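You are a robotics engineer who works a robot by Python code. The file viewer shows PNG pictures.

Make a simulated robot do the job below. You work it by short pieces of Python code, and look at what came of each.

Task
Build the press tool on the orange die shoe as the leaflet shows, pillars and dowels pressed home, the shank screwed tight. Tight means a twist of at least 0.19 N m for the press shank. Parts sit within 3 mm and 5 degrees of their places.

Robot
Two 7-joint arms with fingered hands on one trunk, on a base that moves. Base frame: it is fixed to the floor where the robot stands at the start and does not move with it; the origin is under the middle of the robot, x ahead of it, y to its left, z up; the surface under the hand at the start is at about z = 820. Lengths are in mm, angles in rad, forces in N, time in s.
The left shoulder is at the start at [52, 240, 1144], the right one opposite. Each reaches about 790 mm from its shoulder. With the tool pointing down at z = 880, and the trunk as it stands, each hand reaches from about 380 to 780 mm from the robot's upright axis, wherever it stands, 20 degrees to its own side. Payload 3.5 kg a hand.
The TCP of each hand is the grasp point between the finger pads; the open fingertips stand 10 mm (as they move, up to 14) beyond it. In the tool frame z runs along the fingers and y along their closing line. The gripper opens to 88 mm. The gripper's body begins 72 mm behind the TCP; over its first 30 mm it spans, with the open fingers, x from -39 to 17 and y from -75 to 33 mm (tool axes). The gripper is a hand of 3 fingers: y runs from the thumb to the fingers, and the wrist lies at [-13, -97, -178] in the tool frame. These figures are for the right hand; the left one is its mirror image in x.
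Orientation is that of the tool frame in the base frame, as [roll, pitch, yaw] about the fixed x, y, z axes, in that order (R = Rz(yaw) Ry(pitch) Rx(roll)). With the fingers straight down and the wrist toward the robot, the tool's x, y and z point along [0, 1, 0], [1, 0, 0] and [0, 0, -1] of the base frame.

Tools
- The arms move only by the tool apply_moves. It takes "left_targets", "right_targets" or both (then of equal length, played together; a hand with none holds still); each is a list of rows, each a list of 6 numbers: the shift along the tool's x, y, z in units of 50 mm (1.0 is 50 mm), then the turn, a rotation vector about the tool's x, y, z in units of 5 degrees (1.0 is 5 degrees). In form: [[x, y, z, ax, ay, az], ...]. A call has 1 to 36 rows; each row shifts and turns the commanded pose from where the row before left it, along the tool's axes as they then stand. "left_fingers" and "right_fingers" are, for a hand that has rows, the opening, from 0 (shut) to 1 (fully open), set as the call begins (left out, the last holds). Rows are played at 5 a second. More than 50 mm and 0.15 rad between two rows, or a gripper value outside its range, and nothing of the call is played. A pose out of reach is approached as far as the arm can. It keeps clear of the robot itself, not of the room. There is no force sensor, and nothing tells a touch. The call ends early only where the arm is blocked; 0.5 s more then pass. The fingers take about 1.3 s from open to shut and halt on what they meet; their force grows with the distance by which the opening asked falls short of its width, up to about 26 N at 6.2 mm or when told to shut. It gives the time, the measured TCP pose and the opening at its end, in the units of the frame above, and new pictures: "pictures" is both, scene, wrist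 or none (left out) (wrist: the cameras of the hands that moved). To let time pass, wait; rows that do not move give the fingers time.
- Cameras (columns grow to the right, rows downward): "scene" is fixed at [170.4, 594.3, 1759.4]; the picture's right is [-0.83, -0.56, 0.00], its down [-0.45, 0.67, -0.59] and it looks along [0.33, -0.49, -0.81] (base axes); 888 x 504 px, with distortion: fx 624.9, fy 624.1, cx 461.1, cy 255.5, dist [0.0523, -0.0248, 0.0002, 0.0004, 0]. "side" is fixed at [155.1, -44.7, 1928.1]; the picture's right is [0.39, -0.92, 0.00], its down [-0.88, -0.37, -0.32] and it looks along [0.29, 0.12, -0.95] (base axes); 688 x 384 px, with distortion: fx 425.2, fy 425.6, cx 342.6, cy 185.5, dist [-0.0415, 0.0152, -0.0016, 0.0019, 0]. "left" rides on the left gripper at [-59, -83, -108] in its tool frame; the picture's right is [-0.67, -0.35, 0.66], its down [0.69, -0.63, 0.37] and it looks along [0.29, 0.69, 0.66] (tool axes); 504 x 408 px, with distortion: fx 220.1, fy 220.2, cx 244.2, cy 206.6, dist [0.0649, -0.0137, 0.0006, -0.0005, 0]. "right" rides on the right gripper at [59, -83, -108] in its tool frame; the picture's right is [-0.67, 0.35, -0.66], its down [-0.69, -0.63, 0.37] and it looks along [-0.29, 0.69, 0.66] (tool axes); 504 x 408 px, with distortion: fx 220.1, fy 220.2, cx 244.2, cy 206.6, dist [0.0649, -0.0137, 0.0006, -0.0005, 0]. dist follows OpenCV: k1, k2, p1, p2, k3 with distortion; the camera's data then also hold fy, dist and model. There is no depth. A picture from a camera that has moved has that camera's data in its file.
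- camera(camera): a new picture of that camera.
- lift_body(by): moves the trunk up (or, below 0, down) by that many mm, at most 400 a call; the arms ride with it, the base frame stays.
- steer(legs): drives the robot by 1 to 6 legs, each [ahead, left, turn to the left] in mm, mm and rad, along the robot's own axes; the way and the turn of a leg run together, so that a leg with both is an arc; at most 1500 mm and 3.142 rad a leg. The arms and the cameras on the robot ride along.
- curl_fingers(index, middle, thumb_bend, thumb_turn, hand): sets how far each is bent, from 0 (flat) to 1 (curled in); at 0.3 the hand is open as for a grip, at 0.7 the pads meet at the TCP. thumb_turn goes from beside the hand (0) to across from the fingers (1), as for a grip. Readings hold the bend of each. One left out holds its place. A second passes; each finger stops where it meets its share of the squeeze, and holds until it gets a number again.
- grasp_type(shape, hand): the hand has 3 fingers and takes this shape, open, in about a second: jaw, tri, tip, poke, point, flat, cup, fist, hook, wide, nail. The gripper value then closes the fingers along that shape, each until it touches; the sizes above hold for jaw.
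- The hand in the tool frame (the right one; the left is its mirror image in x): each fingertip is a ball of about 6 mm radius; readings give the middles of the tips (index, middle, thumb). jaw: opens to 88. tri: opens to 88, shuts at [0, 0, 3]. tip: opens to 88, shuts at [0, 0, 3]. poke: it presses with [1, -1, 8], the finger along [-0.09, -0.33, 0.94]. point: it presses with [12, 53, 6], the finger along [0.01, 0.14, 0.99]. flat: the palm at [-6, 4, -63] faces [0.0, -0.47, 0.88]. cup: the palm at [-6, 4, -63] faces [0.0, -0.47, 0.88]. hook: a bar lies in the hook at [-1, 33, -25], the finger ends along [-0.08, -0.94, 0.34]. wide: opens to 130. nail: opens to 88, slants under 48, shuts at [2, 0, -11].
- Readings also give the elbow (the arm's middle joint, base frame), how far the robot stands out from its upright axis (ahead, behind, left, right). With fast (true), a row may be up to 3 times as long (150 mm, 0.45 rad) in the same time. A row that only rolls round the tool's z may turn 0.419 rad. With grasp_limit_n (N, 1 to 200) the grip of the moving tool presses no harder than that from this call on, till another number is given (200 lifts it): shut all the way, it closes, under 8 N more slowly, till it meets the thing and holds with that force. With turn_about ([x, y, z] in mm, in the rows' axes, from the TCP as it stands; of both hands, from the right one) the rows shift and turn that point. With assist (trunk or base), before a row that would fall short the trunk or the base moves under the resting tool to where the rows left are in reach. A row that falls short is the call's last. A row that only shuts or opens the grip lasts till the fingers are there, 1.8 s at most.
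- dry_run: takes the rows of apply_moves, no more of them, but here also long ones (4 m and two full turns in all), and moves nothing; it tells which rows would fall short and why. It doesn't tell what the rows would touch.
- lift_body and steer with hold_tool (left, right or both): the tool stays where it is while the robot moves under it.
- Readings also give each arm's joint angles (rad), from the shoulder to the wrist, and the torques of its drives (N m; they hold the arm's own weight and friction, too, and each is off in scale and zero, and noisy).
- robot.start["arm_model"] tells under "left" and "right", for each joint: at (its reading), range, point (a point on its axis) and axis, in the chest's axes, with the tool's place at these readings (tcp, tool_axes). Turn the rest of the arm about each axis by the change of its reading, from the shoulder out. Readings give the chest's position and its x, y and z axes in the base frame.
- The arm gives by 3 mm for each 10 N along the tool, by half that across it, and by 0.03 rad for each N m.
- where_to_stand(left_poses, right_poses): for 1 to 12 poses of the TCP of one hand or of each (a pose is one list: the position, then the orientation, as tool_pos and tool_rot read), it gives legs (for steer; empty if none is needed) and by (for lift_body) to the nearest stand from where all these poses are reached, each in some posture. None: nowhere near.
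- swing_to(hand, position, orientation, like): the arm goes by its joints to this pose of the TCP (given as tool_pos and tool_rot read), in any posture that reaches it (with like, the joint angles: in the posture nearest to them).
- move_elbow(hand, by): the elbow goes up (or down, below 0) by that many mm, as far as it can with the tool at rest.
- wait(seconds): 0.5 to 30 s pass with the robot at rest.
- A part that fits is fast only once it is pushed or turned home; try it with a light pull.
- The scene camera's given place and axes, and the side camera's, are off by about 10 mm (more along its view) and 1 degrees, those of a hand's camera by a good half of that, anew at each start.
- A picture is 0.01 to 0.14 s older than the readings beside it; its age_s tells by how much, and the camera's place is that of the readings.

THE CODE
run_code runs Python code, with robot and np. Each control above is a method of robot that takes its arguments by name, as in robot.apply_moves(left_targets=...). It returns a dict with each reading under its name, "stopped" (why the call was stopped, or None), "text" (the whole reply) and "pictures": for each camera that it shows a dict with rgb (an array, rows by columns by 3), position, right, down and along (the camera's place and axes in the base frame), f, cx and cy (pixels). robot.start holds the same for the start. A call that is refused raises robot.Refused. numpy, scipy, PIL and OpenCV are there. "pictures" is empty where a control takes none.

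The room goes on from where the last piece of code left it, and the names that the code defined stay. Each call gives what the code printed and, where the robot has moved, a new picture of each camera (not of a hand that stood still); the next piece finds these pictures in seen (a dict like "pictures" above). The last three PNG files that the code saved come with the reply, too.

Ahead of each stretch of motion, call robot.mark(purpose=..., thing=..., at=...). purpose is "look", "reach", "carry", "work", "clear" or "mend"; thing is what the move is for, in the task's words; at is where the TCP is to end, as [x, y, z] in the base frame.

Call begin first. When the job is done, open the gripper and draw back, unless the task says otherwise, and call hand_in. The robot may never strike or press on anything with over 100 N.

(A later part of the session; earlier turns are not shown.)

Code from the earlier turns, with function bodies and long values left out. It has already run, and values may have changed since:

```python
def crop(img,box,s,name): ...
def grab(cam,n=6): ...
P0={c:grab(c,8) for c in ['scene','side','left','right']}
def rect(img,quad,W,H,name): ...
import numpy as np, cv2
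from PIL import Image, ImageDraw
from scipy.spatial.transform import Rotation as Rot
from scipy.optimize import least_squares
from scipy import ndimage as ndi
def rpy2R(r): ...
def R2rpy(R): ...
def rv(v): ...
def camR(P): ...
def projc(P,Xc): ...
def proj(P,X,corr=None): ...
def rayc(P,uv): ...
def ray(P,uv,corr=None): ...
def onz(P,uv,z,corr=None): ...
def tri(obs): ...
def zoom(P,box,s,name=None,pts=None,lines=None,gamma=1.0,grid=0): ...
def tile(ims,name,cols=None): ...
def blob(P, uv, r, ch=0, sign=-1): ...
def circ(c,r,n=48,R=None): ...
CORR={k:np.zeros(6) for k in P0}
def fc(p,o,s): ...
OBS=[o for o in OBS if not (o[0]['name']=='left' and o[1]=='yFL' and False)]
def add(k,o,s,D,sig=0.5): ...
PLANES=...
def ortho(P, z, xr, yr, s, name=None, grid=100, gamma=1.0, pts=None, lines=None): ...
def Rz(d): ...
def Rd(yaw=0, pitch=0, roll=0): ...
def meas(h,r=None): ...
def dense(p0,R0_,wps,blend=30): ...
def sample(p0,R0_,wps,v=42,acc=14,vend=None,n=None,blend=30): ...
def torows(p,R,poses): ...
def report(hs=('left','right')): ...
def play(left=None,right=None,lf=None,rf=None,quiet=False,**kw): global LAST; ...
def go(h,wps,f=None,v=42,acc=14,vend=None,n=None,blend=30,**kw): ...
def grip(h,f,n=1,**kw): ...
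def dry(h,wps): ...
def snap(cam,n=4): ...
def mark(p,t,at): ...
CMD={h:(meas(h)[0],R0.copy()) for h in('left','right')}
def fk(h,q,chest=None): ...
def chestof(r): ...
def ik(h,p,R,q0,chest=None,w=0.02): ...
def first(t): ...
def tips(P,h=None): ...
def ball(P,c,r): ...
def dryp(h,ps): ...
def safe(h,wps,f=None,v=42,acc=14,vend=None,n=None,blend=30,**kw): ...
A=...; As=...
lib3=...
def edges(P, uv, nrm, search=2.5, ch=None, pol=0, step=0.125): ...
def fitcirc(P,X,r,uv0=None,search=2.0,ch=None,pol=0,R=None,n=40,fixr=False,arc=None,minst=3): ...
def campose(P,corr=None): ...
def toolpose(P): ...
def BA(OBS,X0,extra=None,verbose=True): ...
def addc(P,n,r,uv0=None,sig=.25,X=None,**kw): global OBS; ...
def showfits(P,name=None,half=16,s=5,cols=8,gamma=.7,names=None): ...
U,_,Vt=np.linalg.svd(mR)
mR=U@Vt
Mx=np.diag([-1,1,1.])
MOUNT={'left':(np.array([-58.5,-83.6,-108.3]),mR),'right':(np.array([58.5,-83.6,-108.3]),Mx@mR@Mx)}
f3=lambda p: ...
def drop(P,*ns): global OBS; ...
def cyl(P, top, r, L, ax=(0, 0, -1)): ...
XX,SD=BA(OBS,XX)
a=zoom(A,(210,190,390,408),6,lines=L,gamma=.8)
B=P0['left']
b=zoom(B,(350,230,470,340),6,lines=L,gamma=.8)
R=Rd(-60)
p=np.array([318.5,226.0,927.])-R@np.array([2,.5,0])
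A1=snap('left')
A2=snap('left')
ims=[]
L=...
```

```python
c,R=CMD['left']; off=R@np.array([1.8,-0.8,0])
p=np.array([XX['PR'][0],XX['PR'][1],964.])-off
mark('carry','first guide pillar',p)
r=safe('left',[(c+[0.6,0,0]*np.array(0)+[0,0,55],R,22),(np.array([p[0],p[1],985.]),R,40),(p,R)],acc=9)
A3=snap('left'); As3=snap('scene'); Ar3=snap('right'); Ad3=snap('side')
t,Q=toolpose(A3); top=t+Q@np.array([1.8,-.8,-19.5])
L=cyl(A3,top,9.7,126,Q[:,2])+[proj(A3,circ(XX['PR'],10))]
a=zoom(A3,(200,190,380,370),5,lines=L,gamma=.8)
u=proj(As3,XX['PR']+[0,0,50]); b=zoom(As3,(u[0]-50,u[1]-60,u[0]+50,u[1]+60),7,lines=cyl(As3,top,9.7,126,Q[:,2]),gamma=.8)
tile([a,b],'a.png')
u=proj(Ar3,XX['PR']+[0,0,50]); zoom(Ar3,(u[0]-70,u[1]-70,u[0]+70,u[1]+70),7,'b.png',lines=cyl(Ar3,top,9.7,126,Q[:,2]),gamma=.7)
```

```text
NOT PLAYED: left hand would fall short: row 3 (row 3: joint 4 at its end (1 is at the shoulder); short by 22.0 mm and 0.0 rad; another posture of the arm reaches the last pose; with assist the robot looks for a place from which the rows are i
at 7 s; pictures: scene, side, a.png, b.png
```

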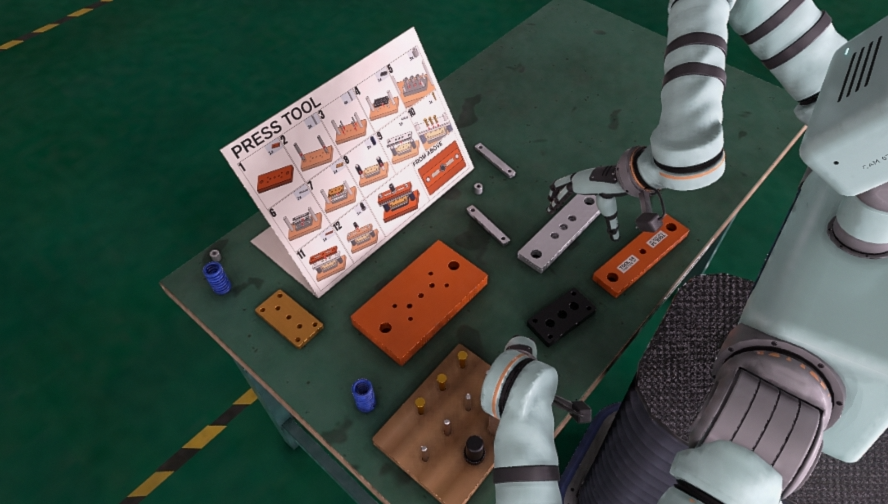

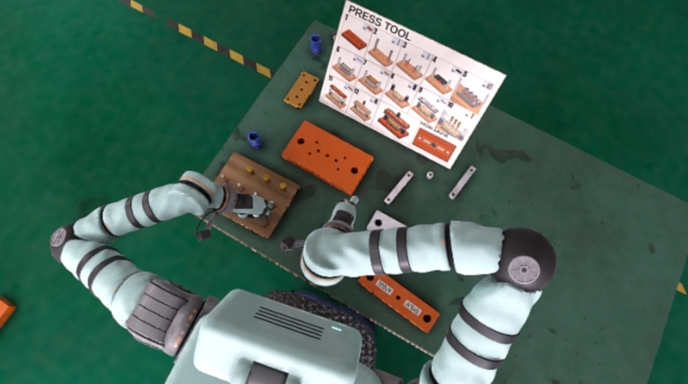

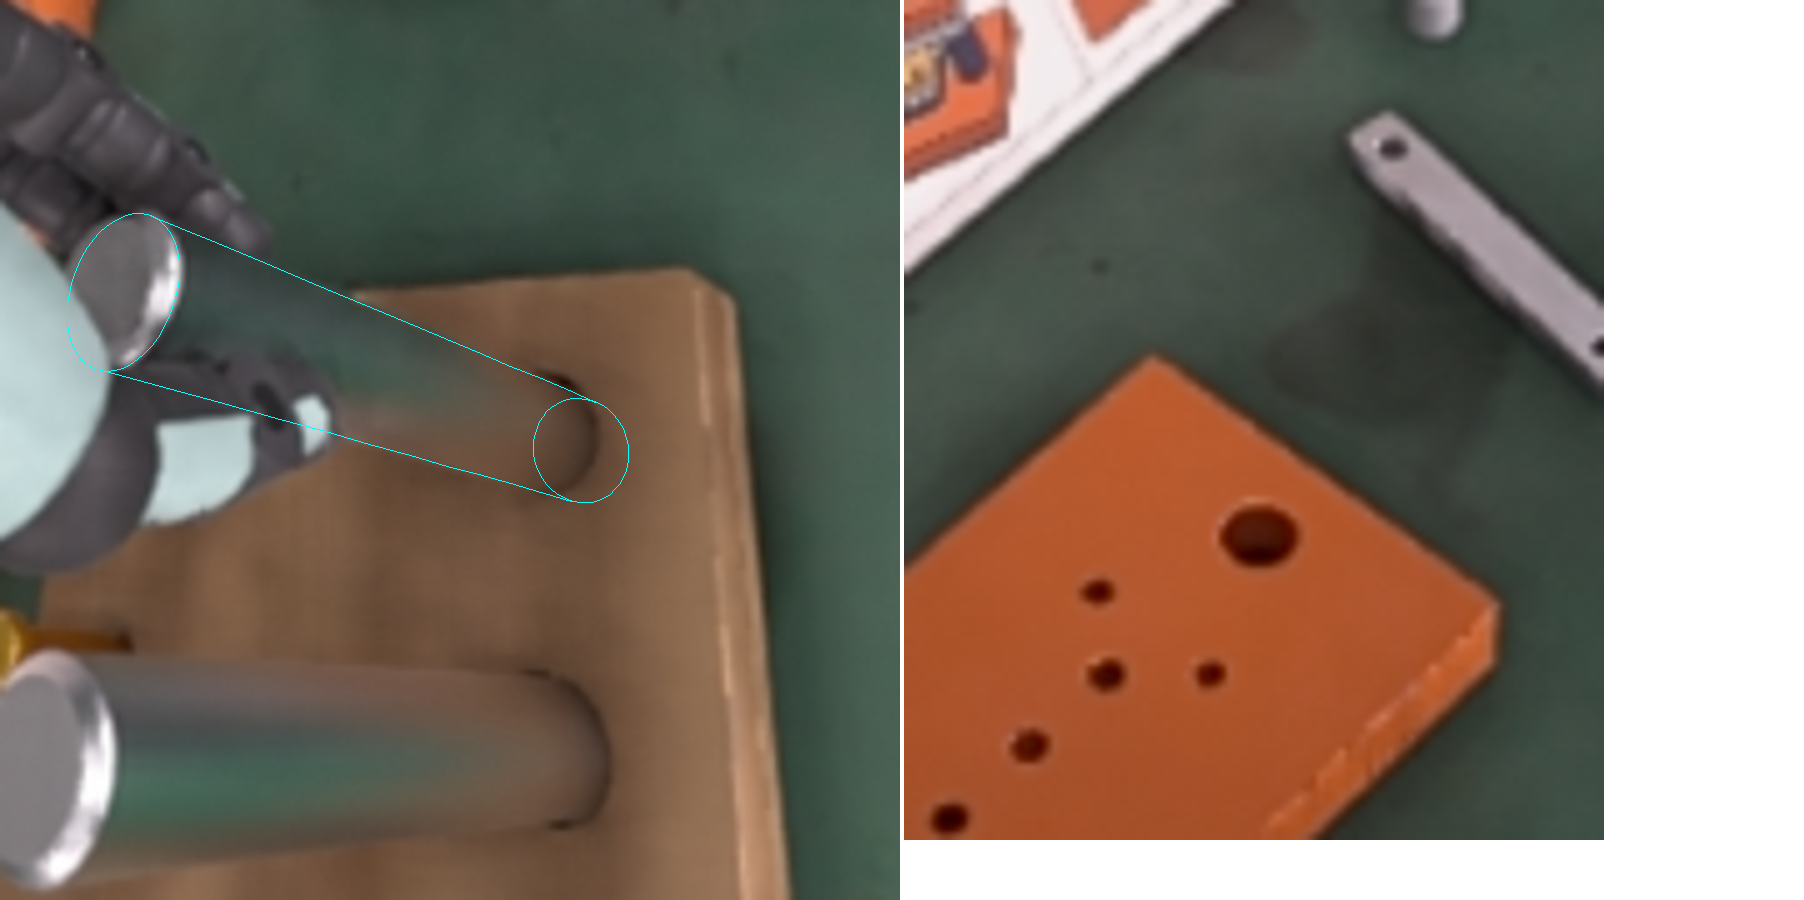

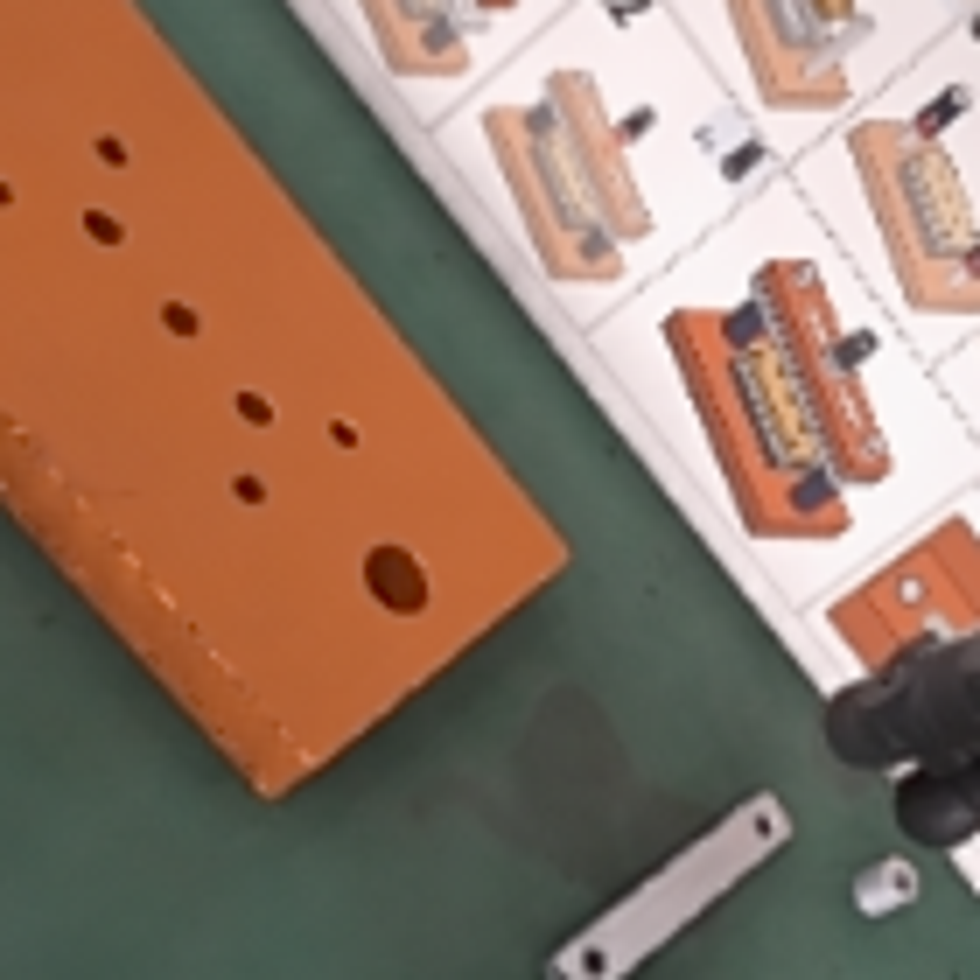

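```python
c,R=CMD['left']; o=np.array([1.8,-0.8,0]); ax=c+R@o
def at(x,y,z,R,o): return np.array([x,y,z],float)-R@o
for y1,y2 in((-66,-68),(-70,-72),(-75,-78)):
    W=[(at(ax[0],ax[1],c[2]+25,Rd(y1),o),Rd(y1),0),(at(ax[0],ax[1],c[2]+55,Rd(y2),o),Rd(y2),25),(at(*XX['PR'][:2],985,Rd(-60),o),Rd(-60),40),(at(*XX['PR'][:2],964,Rd(-60),o),Rd(-60))]
    t=dryp('left',sample(*CMD['left'],W,acc=9)); print(y1,t)
    if t.startswith('every'): break
mark('carry','first guide pillar',W[-1][0])
r=safe('left',W,acc=9)
if r:
    A3=snap('left'); As3=snap('scene'); Ar3=snap('right'); Ad3=snap('side')
    t,Q=toolpose(A3); top=t+Q@np.array([1.8,-.8,-19.5])
    L=cyl(A3,top,9.7,126,Q[:,2])+[proj(A3,circ(XX['PR'],10))]
    a=zoom(A3,(200,190,380,370),5,lines=L,gamma=.8)
    u=proj(As3,XX['PR']+[0,0,50]); b=zoom(As3,(u[0]-50,u[1]-60,u[0]+50,u[1]+60),7,lines=cyl(As3,top,9.7,126,Q[:,2]),gamma=.8)
    tile([a,b],'a.png')
    u=proj(Ar3,XX['PR']+[0,0,50]); zoom(Ar3,(u[0]-70,u[1]-70,u[0]+70,u[1]+70),7,'b.png',lines=cyl(Ar3,top,9.7,126,Q[:,2]),gamma=.7)
```

```text
-66 every row is in reach
left t 10.3 pos [539.8  58.1 967.1] meas-cmd [-1.1 -3.   3.1] rot err deg [0.08 0.05 0.02] w 9.3 tips [[-5.5, 9.8, 3.4], [8.4, 8.9, 3.9], [1.8, -14.7, 1.9]]
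   q [1.143, 0.684, -0.67, 1.672, 1.691, -1.562, 0.407] tau [14.84, 4.47, 6.59, 2.28, 0.11, 0.66, 0.06] elb [330.7, 357.2, 1050.0] chest [15.7, 1.1, 1147.7]
at 10 s; pictures: scene, left, side, a.png, b.png
```

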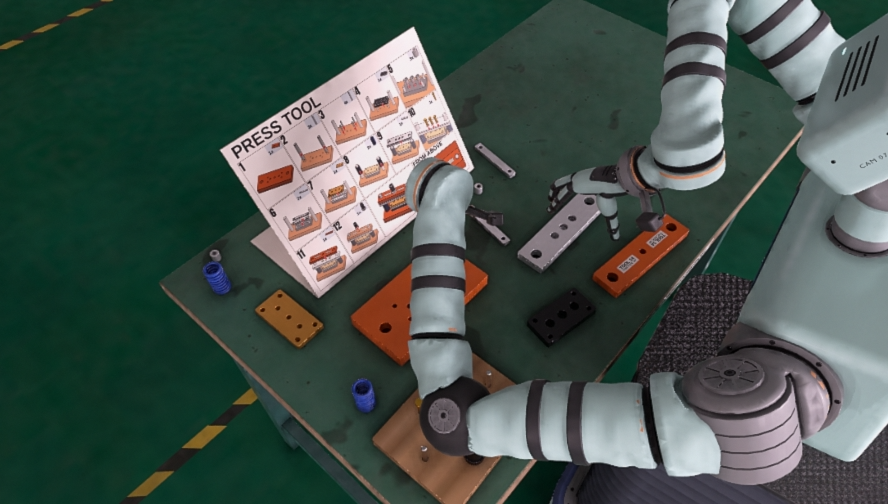

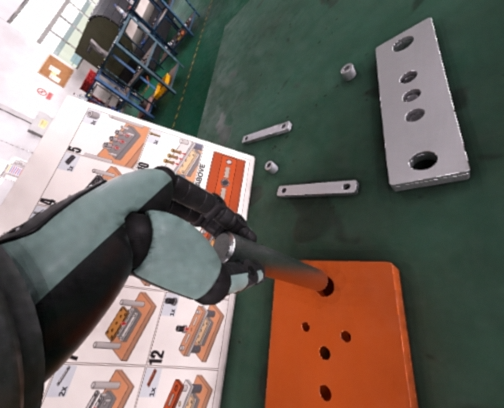

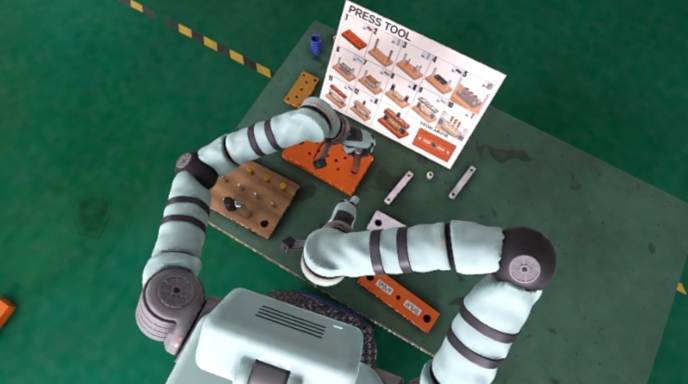

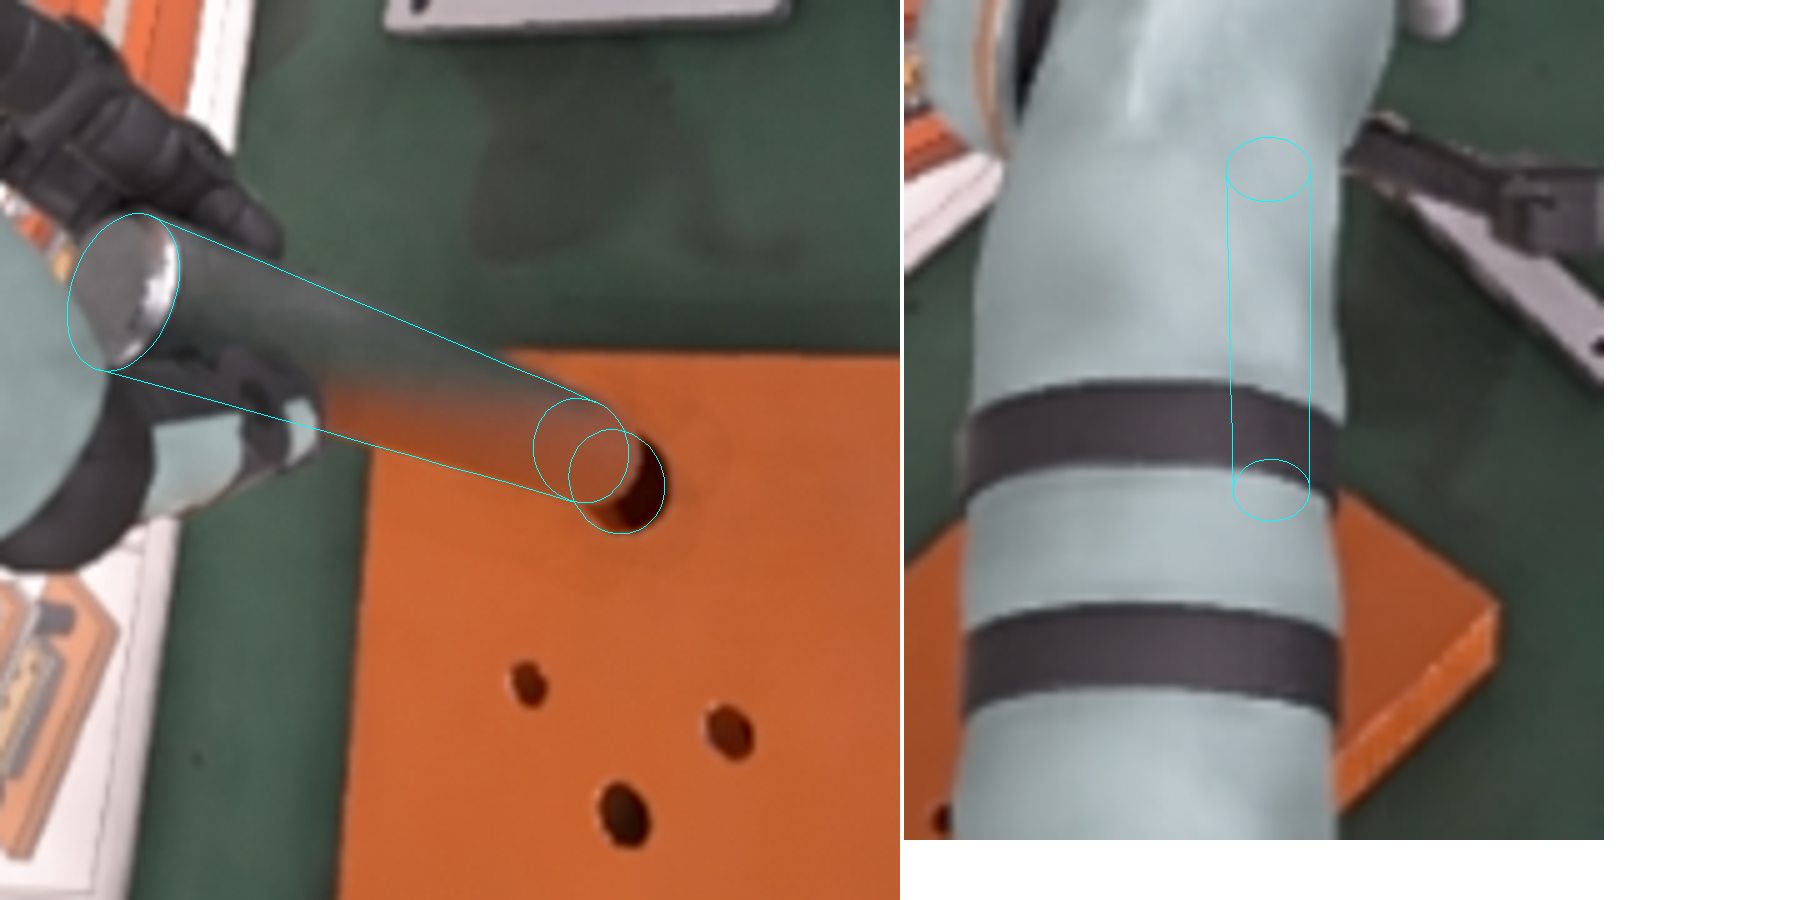

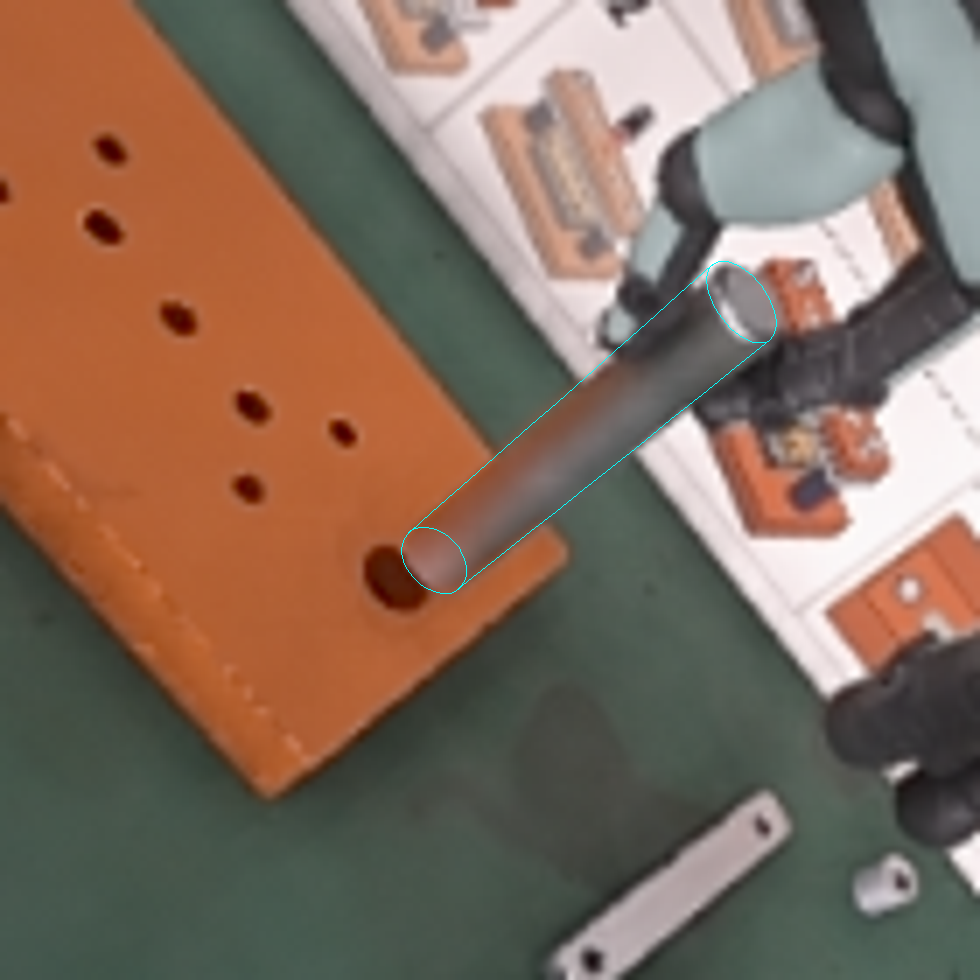

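```python
RAD={'PL':10.1,'PR':10.1,'hL':10.1,'hR':10.1,'tL':10.1,'tR':10.1,'tM':5.6}
for n in XX:
    if n[0]=='D' or n in('kFL','kFR','kNL','kNR','yFL','yFR','yNL','yNR','r1F','r1N','r2F','r2N'): RAD[n]=4.0
    if n in('SL','SM','SR'): RAD[n]=4.9
    if n in('y1','y2','y3'): RAD[n]=4.1
    if n in('k1','k2','k3'): RAD[n]=8.2
    if n in('h1','h2','h3'): RAD[n]=7.2
def auto(P,names=None,skip=(),maxshift=3.,sig=.2,verbose=True):
    global OBS
    t,R=campose(P); H,W=P['f32'].shape[:2]; got=[]
    for n in (names or RAD):
        if n in skip or n not in RAD: continue
        X=XX[n]; Xc=(X-t)@R
        if Xc[2]<40 or np.hypot(*Xc[:2])>1.5*Xc[2]: continue
        C=proj(P,circ(X,RAD[n])); u=proj(P,X); rr=np.linalg.norm(C-u,axis=1)
        if C.min()<3 or C[:,0].max()>W-4 or C[:,1].max()>H-4 or rr.min()<1.15: continue
        F=fitcirc(P,X,RAD[n],pol=1,minst=1 if n[0]=='k' else 4,search=min(2.5,max(1.5,rr.min())))
        if F is None or F['n']<32 or F['rms']>.3 or abs(F['r']/RAD[n]-1)>.2 or np.linalg.norm(F['uv']-u)>maxshift: continue
        OBS=[o for o in OBS if not(o[0] is P and o[1]==n)]+[(P,n,F['uv'],max(sig,F['rms']*1.3)*(1.5 if n[0] in 'hyr' else 1))]; P.setdefault('fits',{})[n]=F; got.append(n)
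    if verbose: print(P['name'],P['id'],got)
for n,p in {'h1':(415,115),'h2':(411,96),'h3':(408,77)}.items(): XX[n]=onz(A3,np.array(p,float),833.5)
for P in (A3,A1,Ar3,P0['left'],P0['right'],P0['scene'],A): auto(P)
auto(As3,['kFL','kNL','kFR','kNR','k1','k2','k3','tL'])
drop(A3,'PR'); drop(Ar3,'PR')
tile(showfits(A3,half=20,s=4)+showfits(A1,half=20,s=4)+showfits(Ar3,half=20,s=4),'a.png',10)
XX,SD=BA(OBS,XX)
for n in XX:
    if n[0] in 'PDSkh' or n in('p1','p2'): print(n,XX[n].round(1),SD.get(n,np.zeros(3)).round(1))
```

```text
left 12 ['hR', 'DFR', 'DNR', 'SM', 'SR', 'r1F', 'r1N', 'r2N', 'h1', 'h2', 'h3']
left 6 ['hL', 'hR', 'tL', 'tM', 'kFL', 'kNL', 'kFR', 'kNR', 'k1', 'k2', 'k3', 'h1', 'h2', 'h3']
right 14 ['PL', 'PR', 'hL', 'hR', 'tL', 'DFL', 'DFR', 'DNL', 'DNR', 'SL', 'SM', 'SR', 'r1F', 'r1N', 'y3', 'yNL', 'yNR', 'kFL', 'kNL', 'kFR', 'kNR', 'k2', 'k3', 'h1']
left 2 ['PL', 'PR', 'DFL', 'DFR', 'DNL', 'DNR', 'SL', 'SM', 'SR', 'r1F']
right 3 ['PL', 'PR', 'hL', 'hR', 'tL', 'DFL', 'DFR', 'DNL', 'DNR', 'SL', 'SM', 'SR', 'r1N', 'y3', 'yNL', 'yNR', 'kFL', 'kNL', 'kFR', 'kNR', 'k1', 'k2', 'k3', 'h1']
scene 0 ['PL', 'PR', 'hL', 'hR', 'tL', 'tR', 'tM', 'DFL', 'DFR', 'DNL', 'DNR', 'SL', 'SM', 'SR', 'r1F', 'r1N', 'r2F', 'r2N', 'y1', 'y2', 'y3', 'yFL', 'yFR', 'yNL', 'yNR', 'kFR', 'h1', 'h2', 'h3']
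left 4 ['hL', 'hR', 'tL', 'tR', 'tM', 'SR', 'kFL', 'kNL', 'kFR', 'kNR', 'k1', 'k2', 'k3', 'h1', 'h2', 'h3']
scene 13 ['kFL', 'kNL', 'kFR', 'kNR', 'k1', 'k2', 'k3', 'tL']
scene [-3.1  3.2  3.2] [0.25 0.32 0.18] sd [2.  2.7 3.1]
side [ 3.6  1.3 10.4] [-0.24  0.71  0.26] sd [4.5 3.7 3.6]
left [ 0.7 -3.5 -2.9] [ 0.06  0.   -0.21] sd [2.2 1.4 2.3]
right [-3.9 -4.2 -7.5] [-0.08  0.29 -0.36] sd [2.3 1.5 2.4]
  view 3 right [ 0.1   0.03 -0.16] [-0.02  0.03 -0.02]
  view 2 left [ 0.   -0.01 -0.03] [ 0.03  0.06 -0.04]
  view 4 left [ 0.   -0.05 -0.11] [ 0.04 -0.01  0.  ]
  view 12 left [0.07 0.05 0.11] [-0.02  0.   -0.  ]
  view 6 left [-0.07 -0.01  0.02] [-0.05 -0.04  0.03]
  view 14 right [-0.12 -0.05  0.14] [ 0.01 -0.01  0.  ]
  out scene 0 kFR [-1.29 -0.93]
cost 65.46050178055901 599
DFL [576.5 189.5 845.4] [1.  1.  3.4]
DFR [564.1 100.5 845.4] [1.  1.  3.4]
DNL [539.1 194.9 845.4] [1.  0.9 3.4]
DNR [526.5 105.8 845.4] [1.  0.9 3.4]
PL [563.3 231.8 845.4] [1.  1.  3.4]
PR [539.8  63.7 845.4] [1.  1.  3.4]
SL [555.4 175.2 845.4] [1.  1.  3.4]
SM [551.6 147.8 845.4] [1.  0.9 3.4]
SR [547.7 120.  845.4] [1.  0.9 3.4]
hL [432.2 -46.6 836.9] [1.  1.  3.4]
hR [ 409.7 -214.9  836.9] [1.2 1.3 3.4]
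p1 [317.4 226.4 949.3] [0.8 0.8 3.4]
p2 [322.3 276.1 949.3] [0.8 0.8 3.4]
kFL [364.7  77.1 836.3] [0.8 0.8 3.4]
kNL [328.7  89.3 836.3] [0.8 0.8 3.4]
kFR [335.6  -8.  836.3] [0.9 0.9 3.4]
kNR [299.8   4.1 836.3] [0.8 0.9 3.4]
k1 [341.2  67.1 836.3] [0.8 0.8 3.4]
k2 [332.5  40.5 836.3] [0.8 0.9 3.4]
k3 [323.2  14.  836.3] [0.8 0.9 3.4]
h1 [ 424.4 -102.9  836.9] [1.  1.1 3.4]
h2 [ 420.7 -130.6  836.9] [1.1 1.1 3.4]
h3 [ 416.9 -158.6  836.8] [1.1 1.2 3.4]
at 10 s; pictures: a.png
```

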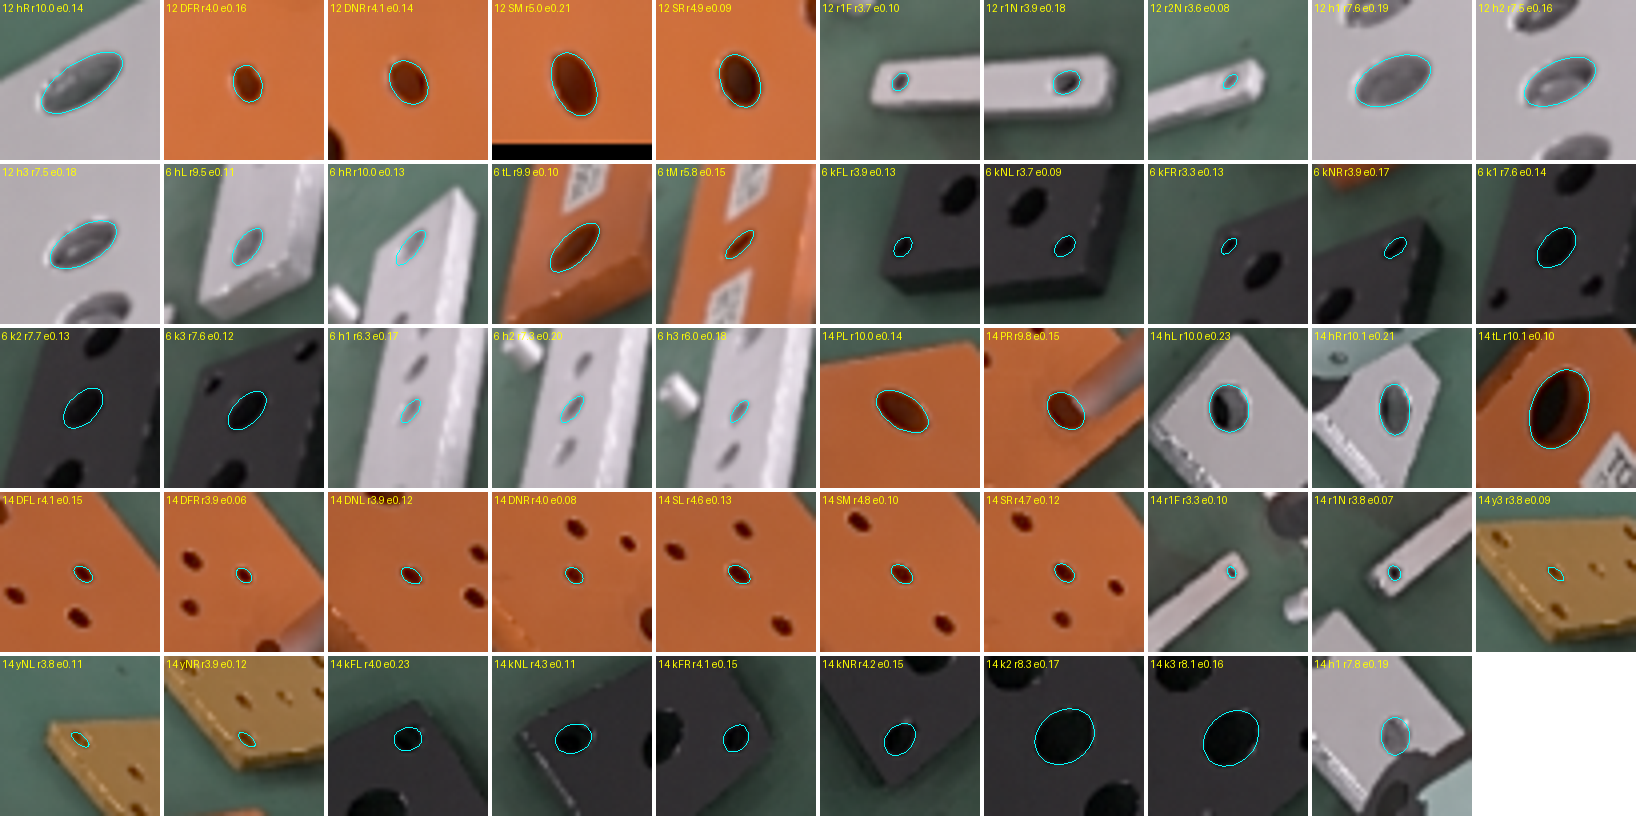

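```python
TIPOBS=[]
def fittip(P,i,dirn):
    c=tips(P)[i]; t,_=campose(P); d=c-t; d/=np.linalg.norm(d); a=np.cross(d,[0,0.3,1]); a/=np.linalg.norm(a); Rm=np.array([a,np.cross(d,a),d]).T
    dirn=np.array(dirn)/np.linalg.norm(dirn)
    F=fitcirc(P,c,5.8,R=Rm,fixr=True,arc=lambda C,N:N@dirn>-0.1,minst=1,n=60)
    TIPOBS.append((P,np.array(P['read'][P['name']+'_fingertips'][i]),F['uv'])); P.setdefault('fits',{})['tip%d'%i]=F
    return showfits(P,names=['tip%d'%i],half=16,s=6)
ims=[]
for P in (P0['left'],A,A1):
    for i in (0,1):
        if P is A1 and i==1: continue
        ims+=fittip(P,i,(1,.7))
for i in (0,1): ims+=fittip(P0['right'],i,(-1,.5))
def extra(C,X):
    r=[]
    for P,tp,uv in TIPOBS:
        mt,mR=MOUNT[P['name']]; c=C[P['name']]; r.append((projc(P,(tp-(mt+mR@c[:3]))@(mR@rv(c[3:])))-uv)/0.9)
    for a,b,d in(('PL','PR',170),('DFL','DFR',90),('DNL','DNR',90)):
        if a in X and b in X: r.append([(np.linalg.norm(X[a]-X[b])-d)/.3])
    return np.concatenate(r)
drop(P0['scene'],'kFR')
XX,SD=BA(OBS,XX,extra); print(extra(CORR,XX).round(1))
for n in XX:
    if n[0] in 'PDS' or n in('p1','p2'): print(n,XX[n].round(1),SD.get(n,np.zeros(3)).round(1))
tile(ims,'a.png',7)
def fitmodel(items,x0,sig0,iters=5,search=2.5,verbose=True):
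    # items: (P, fn(P,x)->list of (uv,normal), options)
    x0=np.array(x0,float); x=x0.copy(); sig0=np.array(sig0,float)
    for it in range(iters):
        D=[]
        for P,fn,o in items:
            uv,N=fn(P,x); off,st=edges(P,uv,N,o.get('search',search) if it<2 else 1.3,o.get('ch'),o.get('pol',0)); m=st>o.get('minst',4)
            D.append((P,fn,m,uv+off[:,None]*N,N,o.get('sig',.3)))
        def f(x): return np.concatenate([((fn(P,x)[0]-E)*N).sum(1)[m]/sg for P,fn,m,E,N,sg in D]+[(x-x0)/sig0])
        R=least_squares(f,x,loss='cauchy',f_scale=1.5); x=R.x
    sd=np.sqrt(np.diag(np.linalg.pinv(R.jac.T@R.jac)))
    if verbose:
        print('fit',x.round(2),'sd',sd.round(2))
        for P,fn,m,E,N,sg in D:
            e=((fn(P,x)[0]-E)*N).sum(1)[m]; print('   ',P['name'],m.sum(),'/',len(m),'med %.2f mad %.2f'%(np.median(e),np.median(np.abs(e))) if m.any() else '')
    return x,[(P,E[m]) for P,fn,m,E,N,sg in D]
def cylframe(P,b,ax):
    ax=np.array(ax,float); ax/=np.linalg.norm(ax); t,_=campose(P); d=t-b; d-=ax*(d@ax); D=np.linalg.norm(d); d/=D
    return ax,d,np.cross(ax,d),D
def side_pts(P,b,ax,r,hs,sg):
    ax,d,e,D=cylframe(P,b,ax); c=r/D; n=c*d+sg*np.sqrt(1-c*c)*e; X=b+r*n+np.asarray(hs)[:,None]*ax
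    uv=proj(P,X); T=proj(P,X+ax*.1)-uv; N=np.stack([T[:,1],-T[:,0]],-1); N/=np.linalg.norm(N,axis=1,keepdims=True)
    return uv,N*np.sign(((proj(P,X+n*.1)-uv)*N).sum(1))[:,None]
def arc_pts(P,b,ax,r,a0,a1,n=14):
    # angle 0 faces the camera
    ax,d,e,D=cylframe(P,b,ax); a=np.radians(np.linspace(a0,a1,n))[:,None]; rad=np.cos(a)*d+np.sin(a)*e; X=b+r*rad
    uv=proj(P,X); T=proj(P,X+.1*(-np.sin(a)*d+np.cos(a)*e))-uv; N=np.stack([T[:,1],-T[:,0]],-1); N/=np.linalg.norm(N,axis=1,keepdims=True)
    return uv,N*np.sign(((proj(P,X+rad*.1)-uv)*N).sum(1))[:,None]
t,Q=toolpose(A3); b0=t+Q@np.array([1.8,-.8,106]); print('bottom guess',b0)
def pil(x): return np.array(x[:3]),np.array([x[3]/100,x[4]/100,1]),x[5]
it=[]
for P,rng in((A3,{1:(3,85),-1:(3,85)}),(Ar3,{1:(3,85),-1:(3,85)})):
    for sg in(1,-1): it.append((P,lambda P,x,sg=sg,h=np.arange(*rng[sg],3.):side_pts(P,*pil(x),h,sg),dict(minst=3)))
    it.append((P,lambda P,x:arc_pts(P,pil(x)[0],pil(x)[1],x[5]-1.2,-45,45),dict(minst=6,search=3)))
    it.append((P,lambda P,x:arc_pts(P,pil(x)[0]+pil(x)[1]*x[6],pil(x)[1],x[5],-70,70),dict(minst=6,pol=-1,search=3)))
x,E=fitmodel(it,[*b0,0,0,9.7,124],[3,3,5,2,2,1,5])
ims=[]
for P in(A3,Ar3):
    b,ax,r=pil(x); u=proj(P,b+ax*45); ims.append(zoom(P,(u[0]-65,u[1]-50,u[0]+50,u[1]+50),8,lines=cyl(P,b,r,x[6],ax)+[proj(P,circ(XX['PR'],10))],pts=np.concatenate([e for p,e in E if p is P]),gamma=.8))
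tile(ims,'b.png')
```

```text
scene [-3.5  3.5  3.3] [0.26 0.35 0.15] sd [1.9 2.  1.4]
side [ 4.1  0.8 10.3] [-0.28  0.69  0.23] sd [4.4 3.6 1.8]
left [ 1.2 -3.3 -2.5] [ 0.06 -0.   -0.22] sd [0.4 0.5 0.9]
right [-3.5 -4.2 -7. ] [-0.09  0.23 -0.38] sd [0.7 0.6 1. ]
  view 3 right [ 0.03  0.07 -0.15] [-0.02  0.01 -0.02]
  view 2 left [-0.02  0.01 -0.05] [ 0.03  0.06 -0.04]
  view 4 left [-0.03 -0.07 -0.13] [ 0.05 -0.02  0.  ]
  view 12 left [-0.    0.03  0.15] [-0.02 -0.02 -0.  ]
  view 6 left [-0.08 -0.02  0.03] [-0.04 -0.05  0.03]
  view 14 right [-0.18 -0.04  0.15] [ 0.   -0.03  0.  ]
cost 61.2485109295357 614
[-0.3  0.1 -0.1 -1.1  0.8  0.4 -0.1  0.1  0.9  0.6  0.6  0.2  0.5 -0.7
 -0.2  0.   0.1]
DFL [576.6 189.5 844.7] [0.8 0.6 0.9]
DFR [564.2 100.3 844.7] [0.8 0.6 0.9]
DNL [539.2 194.8 844.6] [0.8 0.6 0.9]
DNR [526.5 105.7 844.7] [0.8 0.6 0.9]
PL [563.4 231.8 844.7] [0.8 0.6 0.9]
PR [539.9  63.5 844.6] [0.8 0.6 0.9]
SL [555.5 175.1 844.6] [0.8 0.6 0.9]
SM [551.6 147.7 844.7] [0.8 0.6 0.9]
SR [547.8 119.9 844.7] [0.8 0.6 0.9]
p1 [317.4 226.3 948.5] [0.8 0.6 1.2]
p2 [322.3 276.  948.5] [0.8 0.5 1.2]
bottom guess [540.73540753  59.55057858 860.71517797]
fit [535.24  61.48 865.88   4.62  -1.82   9.87 120.6 ] sd [0.24 0.1  0.45 0.52 0.21 0.04 0.76]
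    left 28 / 28 med -0.00 mad 0.25
    left 28 / 28 med 0.08 mad 0.13
    left 14 / 14 med -0.05 mad 0.08
    left 14 / 14 med 0.09 mad 0.11
    right 27 / 28 med -0.00 mad 0.17
    right 28 / 28 med -0.03 mad 0.13
    right 14 / 14 med 0.05 mad 0.12
    right 12 / 14 med -0.29 mad 0.29
at 10 s; pictures: a.png, b.png
```

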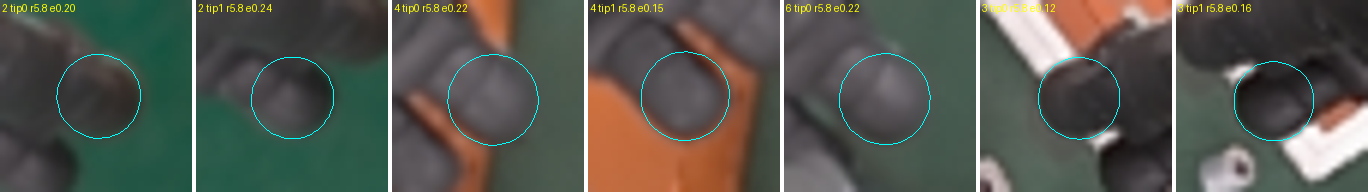

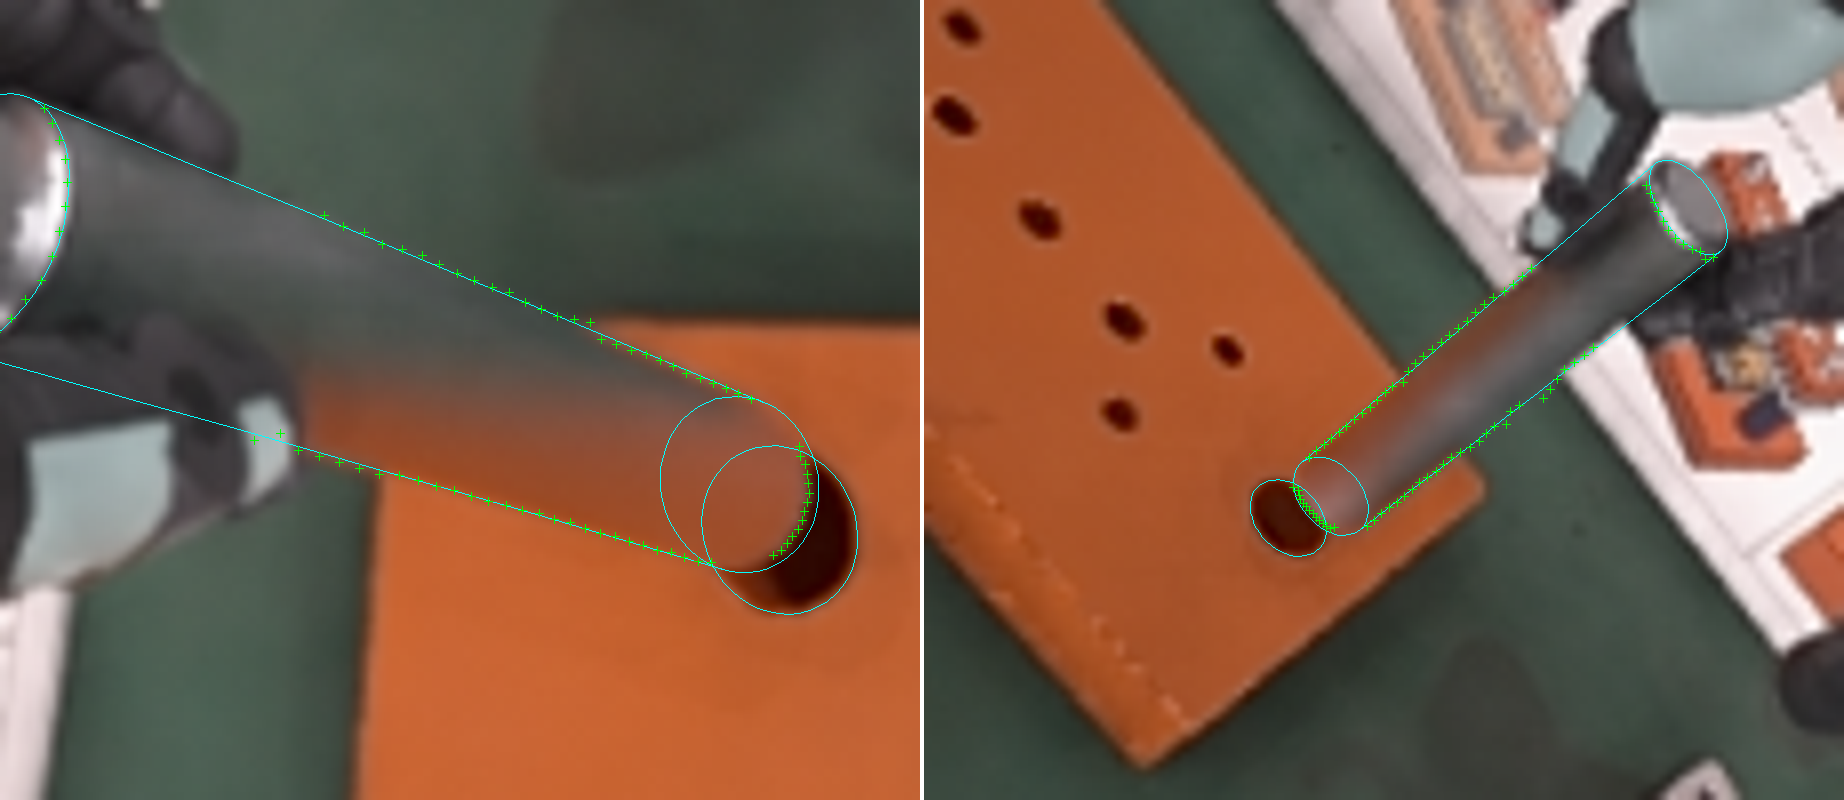

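```python
def align(a,b):
    a=np.array(a,float)/np.linalg.norm(a); b=np.array(b,float)/np.linalg.norm(b); v=np.cross(a,b); s=np.linalg.norm(v)
    return np.eye(3) if s<1e-9 else rv(v/s*np.arctan2(s,a@b))
def moved(h,b,target,dR=np.eye(3),P=None):
    # command that takes the carried point b to target and turns by dR
    t,Q=toolpose(P) if P is not None else meas(h); c,C=CMD[h]
    return c+(np.array(target)+dR@(t-b)-t), dR@C
def fitpillar(views,b0,ax0=(0,0),L=120.6,h0=3,sig0=(3,3,3,2,2,.15,1),bottom=True,hmax=85,name='b.png',hole=None):
    it=[]
    for P in views:
        for sg in(1,-1): it.append((P,lambda P,x,sg=sg,h=np.arange(h0,hmax,3.):side_pts(P,*pil(x),h,sg),dict(minst=3)))
        if bottom: it.append((P,lambda P,x:arc_pts(P,pil(x)[0],pil(x)[1],x[5]-1.2,-45,45),dict(minst=6,search=2)))
        it.append((P,lambda P,x:arc_pts(P,pil(x)[0]+pil(x)[1]*x[6],pil(x)[1],x[5],-70,70),dict(minst=6,pol=-1,search=3)))
    x,E=fitmodel(it,[*b0,*ax0,9.87,L],sig0); ims=[]
    for P in views:
        b,ax,r=pil(x); u=proj(P,b+ax*50); ims.append(zoom(P,(u[0]-60,u[1]-50,u[0]+52,u[1]+50),8 if len(views)<3 else 5,lines=cyl(P,b,r,x[6],ax)+([proj(P,circ(hole,10))] if hole is not None else []),pts=np.concatenate([e for p,e in E if p is P]),gamma=.8))
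    tile(ims,name); return x
b,ax,_=pil(x); tgt=XX['PR']+[0,0,4]
p,R=moved('left',b,tgt,align(ax,[0,0,1]),A3)
mark('carry','first guide pillar',p)
r=safe('left',[(p,R)],acc=6)
A4=snap('left'); Ar4=snap('right')
auto(A4,skip=['PR']); auto(Ar4,skip=['PR'])
def refit(P,prior=(.3,.0015)):
    ob=[o for o in OBS if o[0] is P]; X=np.array([XX[o[1]] for o in ob]); uv=np.array([o[2] for o in ob]); sg=np.array([o[3] for o in ob])
    r=least_squares(lambda d:np.r_[((proj(P,X,CORR[P['name']]+d/[1,1,1,100,100,100])-uv)/sg[:,None]).ravel(),d[:3]/prior[0],d[3:]/100/prior[1]],np.zeros(6),loss='soft_l1')
    P['d']=r.x/[1,1,1,100,100,100]; print('refit',P['name'],P['d'][:3].round(2),np.degrees(P['d'][3:]).round(2),'rms px %.2f'%np.sqrt(((proj(P,X)-uv)**2).mean()))
refit(A4); refit(Ar4)
x=fitpillar([A4,Ar4],tgt,hole=XX['PR']); print('offset',(x[:3]-XX['PR']).round(2))
```

```text
left t 11.4 pos [540.3  62.8 950. ] meas-cmd [-0.5 -2.2  3.1] rot err deg [0.23 0.19 0.06] w 9.3 tips [[-5.7, 10.4, 3.4], [11.1, 9.3, 2.7], [1.2, -13.3, 1.7]]
   q [1.077, 0.688, -0.654, 1.709, 1.613, -1.499, 0.358] tau [14.22, 4.34, 6.53, 2.5, 0.1, 0.68, 0.09] elb [317.9, 364.0, 1036.1] chest [15.7, 1.1, 1147.7]
left 16 ['hL', 'hR', 'DFR', 'DNR', 'SM', 'SR', 'r1F', 'r1N', 'r2N', 'h1', 'h2', 'h3']
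right 17 ['PL', 'hL', 'hR', 'tL', 'DFL', 'DFR', 'DNL', 'DNR', 'SL', 'SM', 'SR', 'r1F', 'r1N', 'y3', 'yNL', 'yNR', 'kFL', 'kNL', 'kFR', 'kNR', 'k1', 'k2', 'k3', 'h1']
refit left [0.34 0.04 0.12] [-0.06  0.02 -0.05] rms px 0.14
refit right [-0.11 -0.03  0.02] [ 0.   -0.03  0.01] rms px 0.11
fit [ 5.4148e+02  6.5300e+01  8.4988e+02 -2.6000e-01 -1.0900e+00  9.8200e+00
  1.1850e+02] sd [0.27 0.11 0.47 0.58 0.24 0.04 0.83]
    left 26 / 28 med 0.14 mad 0.21
    left 21 / 28 med 0.05 mad 0.14
    left 14 / 14 med -0.06 mad 0.10
    left 14 / 14 med 0.02 mad 0.05
    right 28 / 28 med -0.05 mad 0.10
    right 28 / 28 med 0.06 mad 0.10
    right 14 / 14 med 0.09 mad 0.09
    right 13 / 14 med -0.12 mad 0.15
offset [1.59 1.82 5.24]
at 11 s; pictures: scene, left, side, b.png
```

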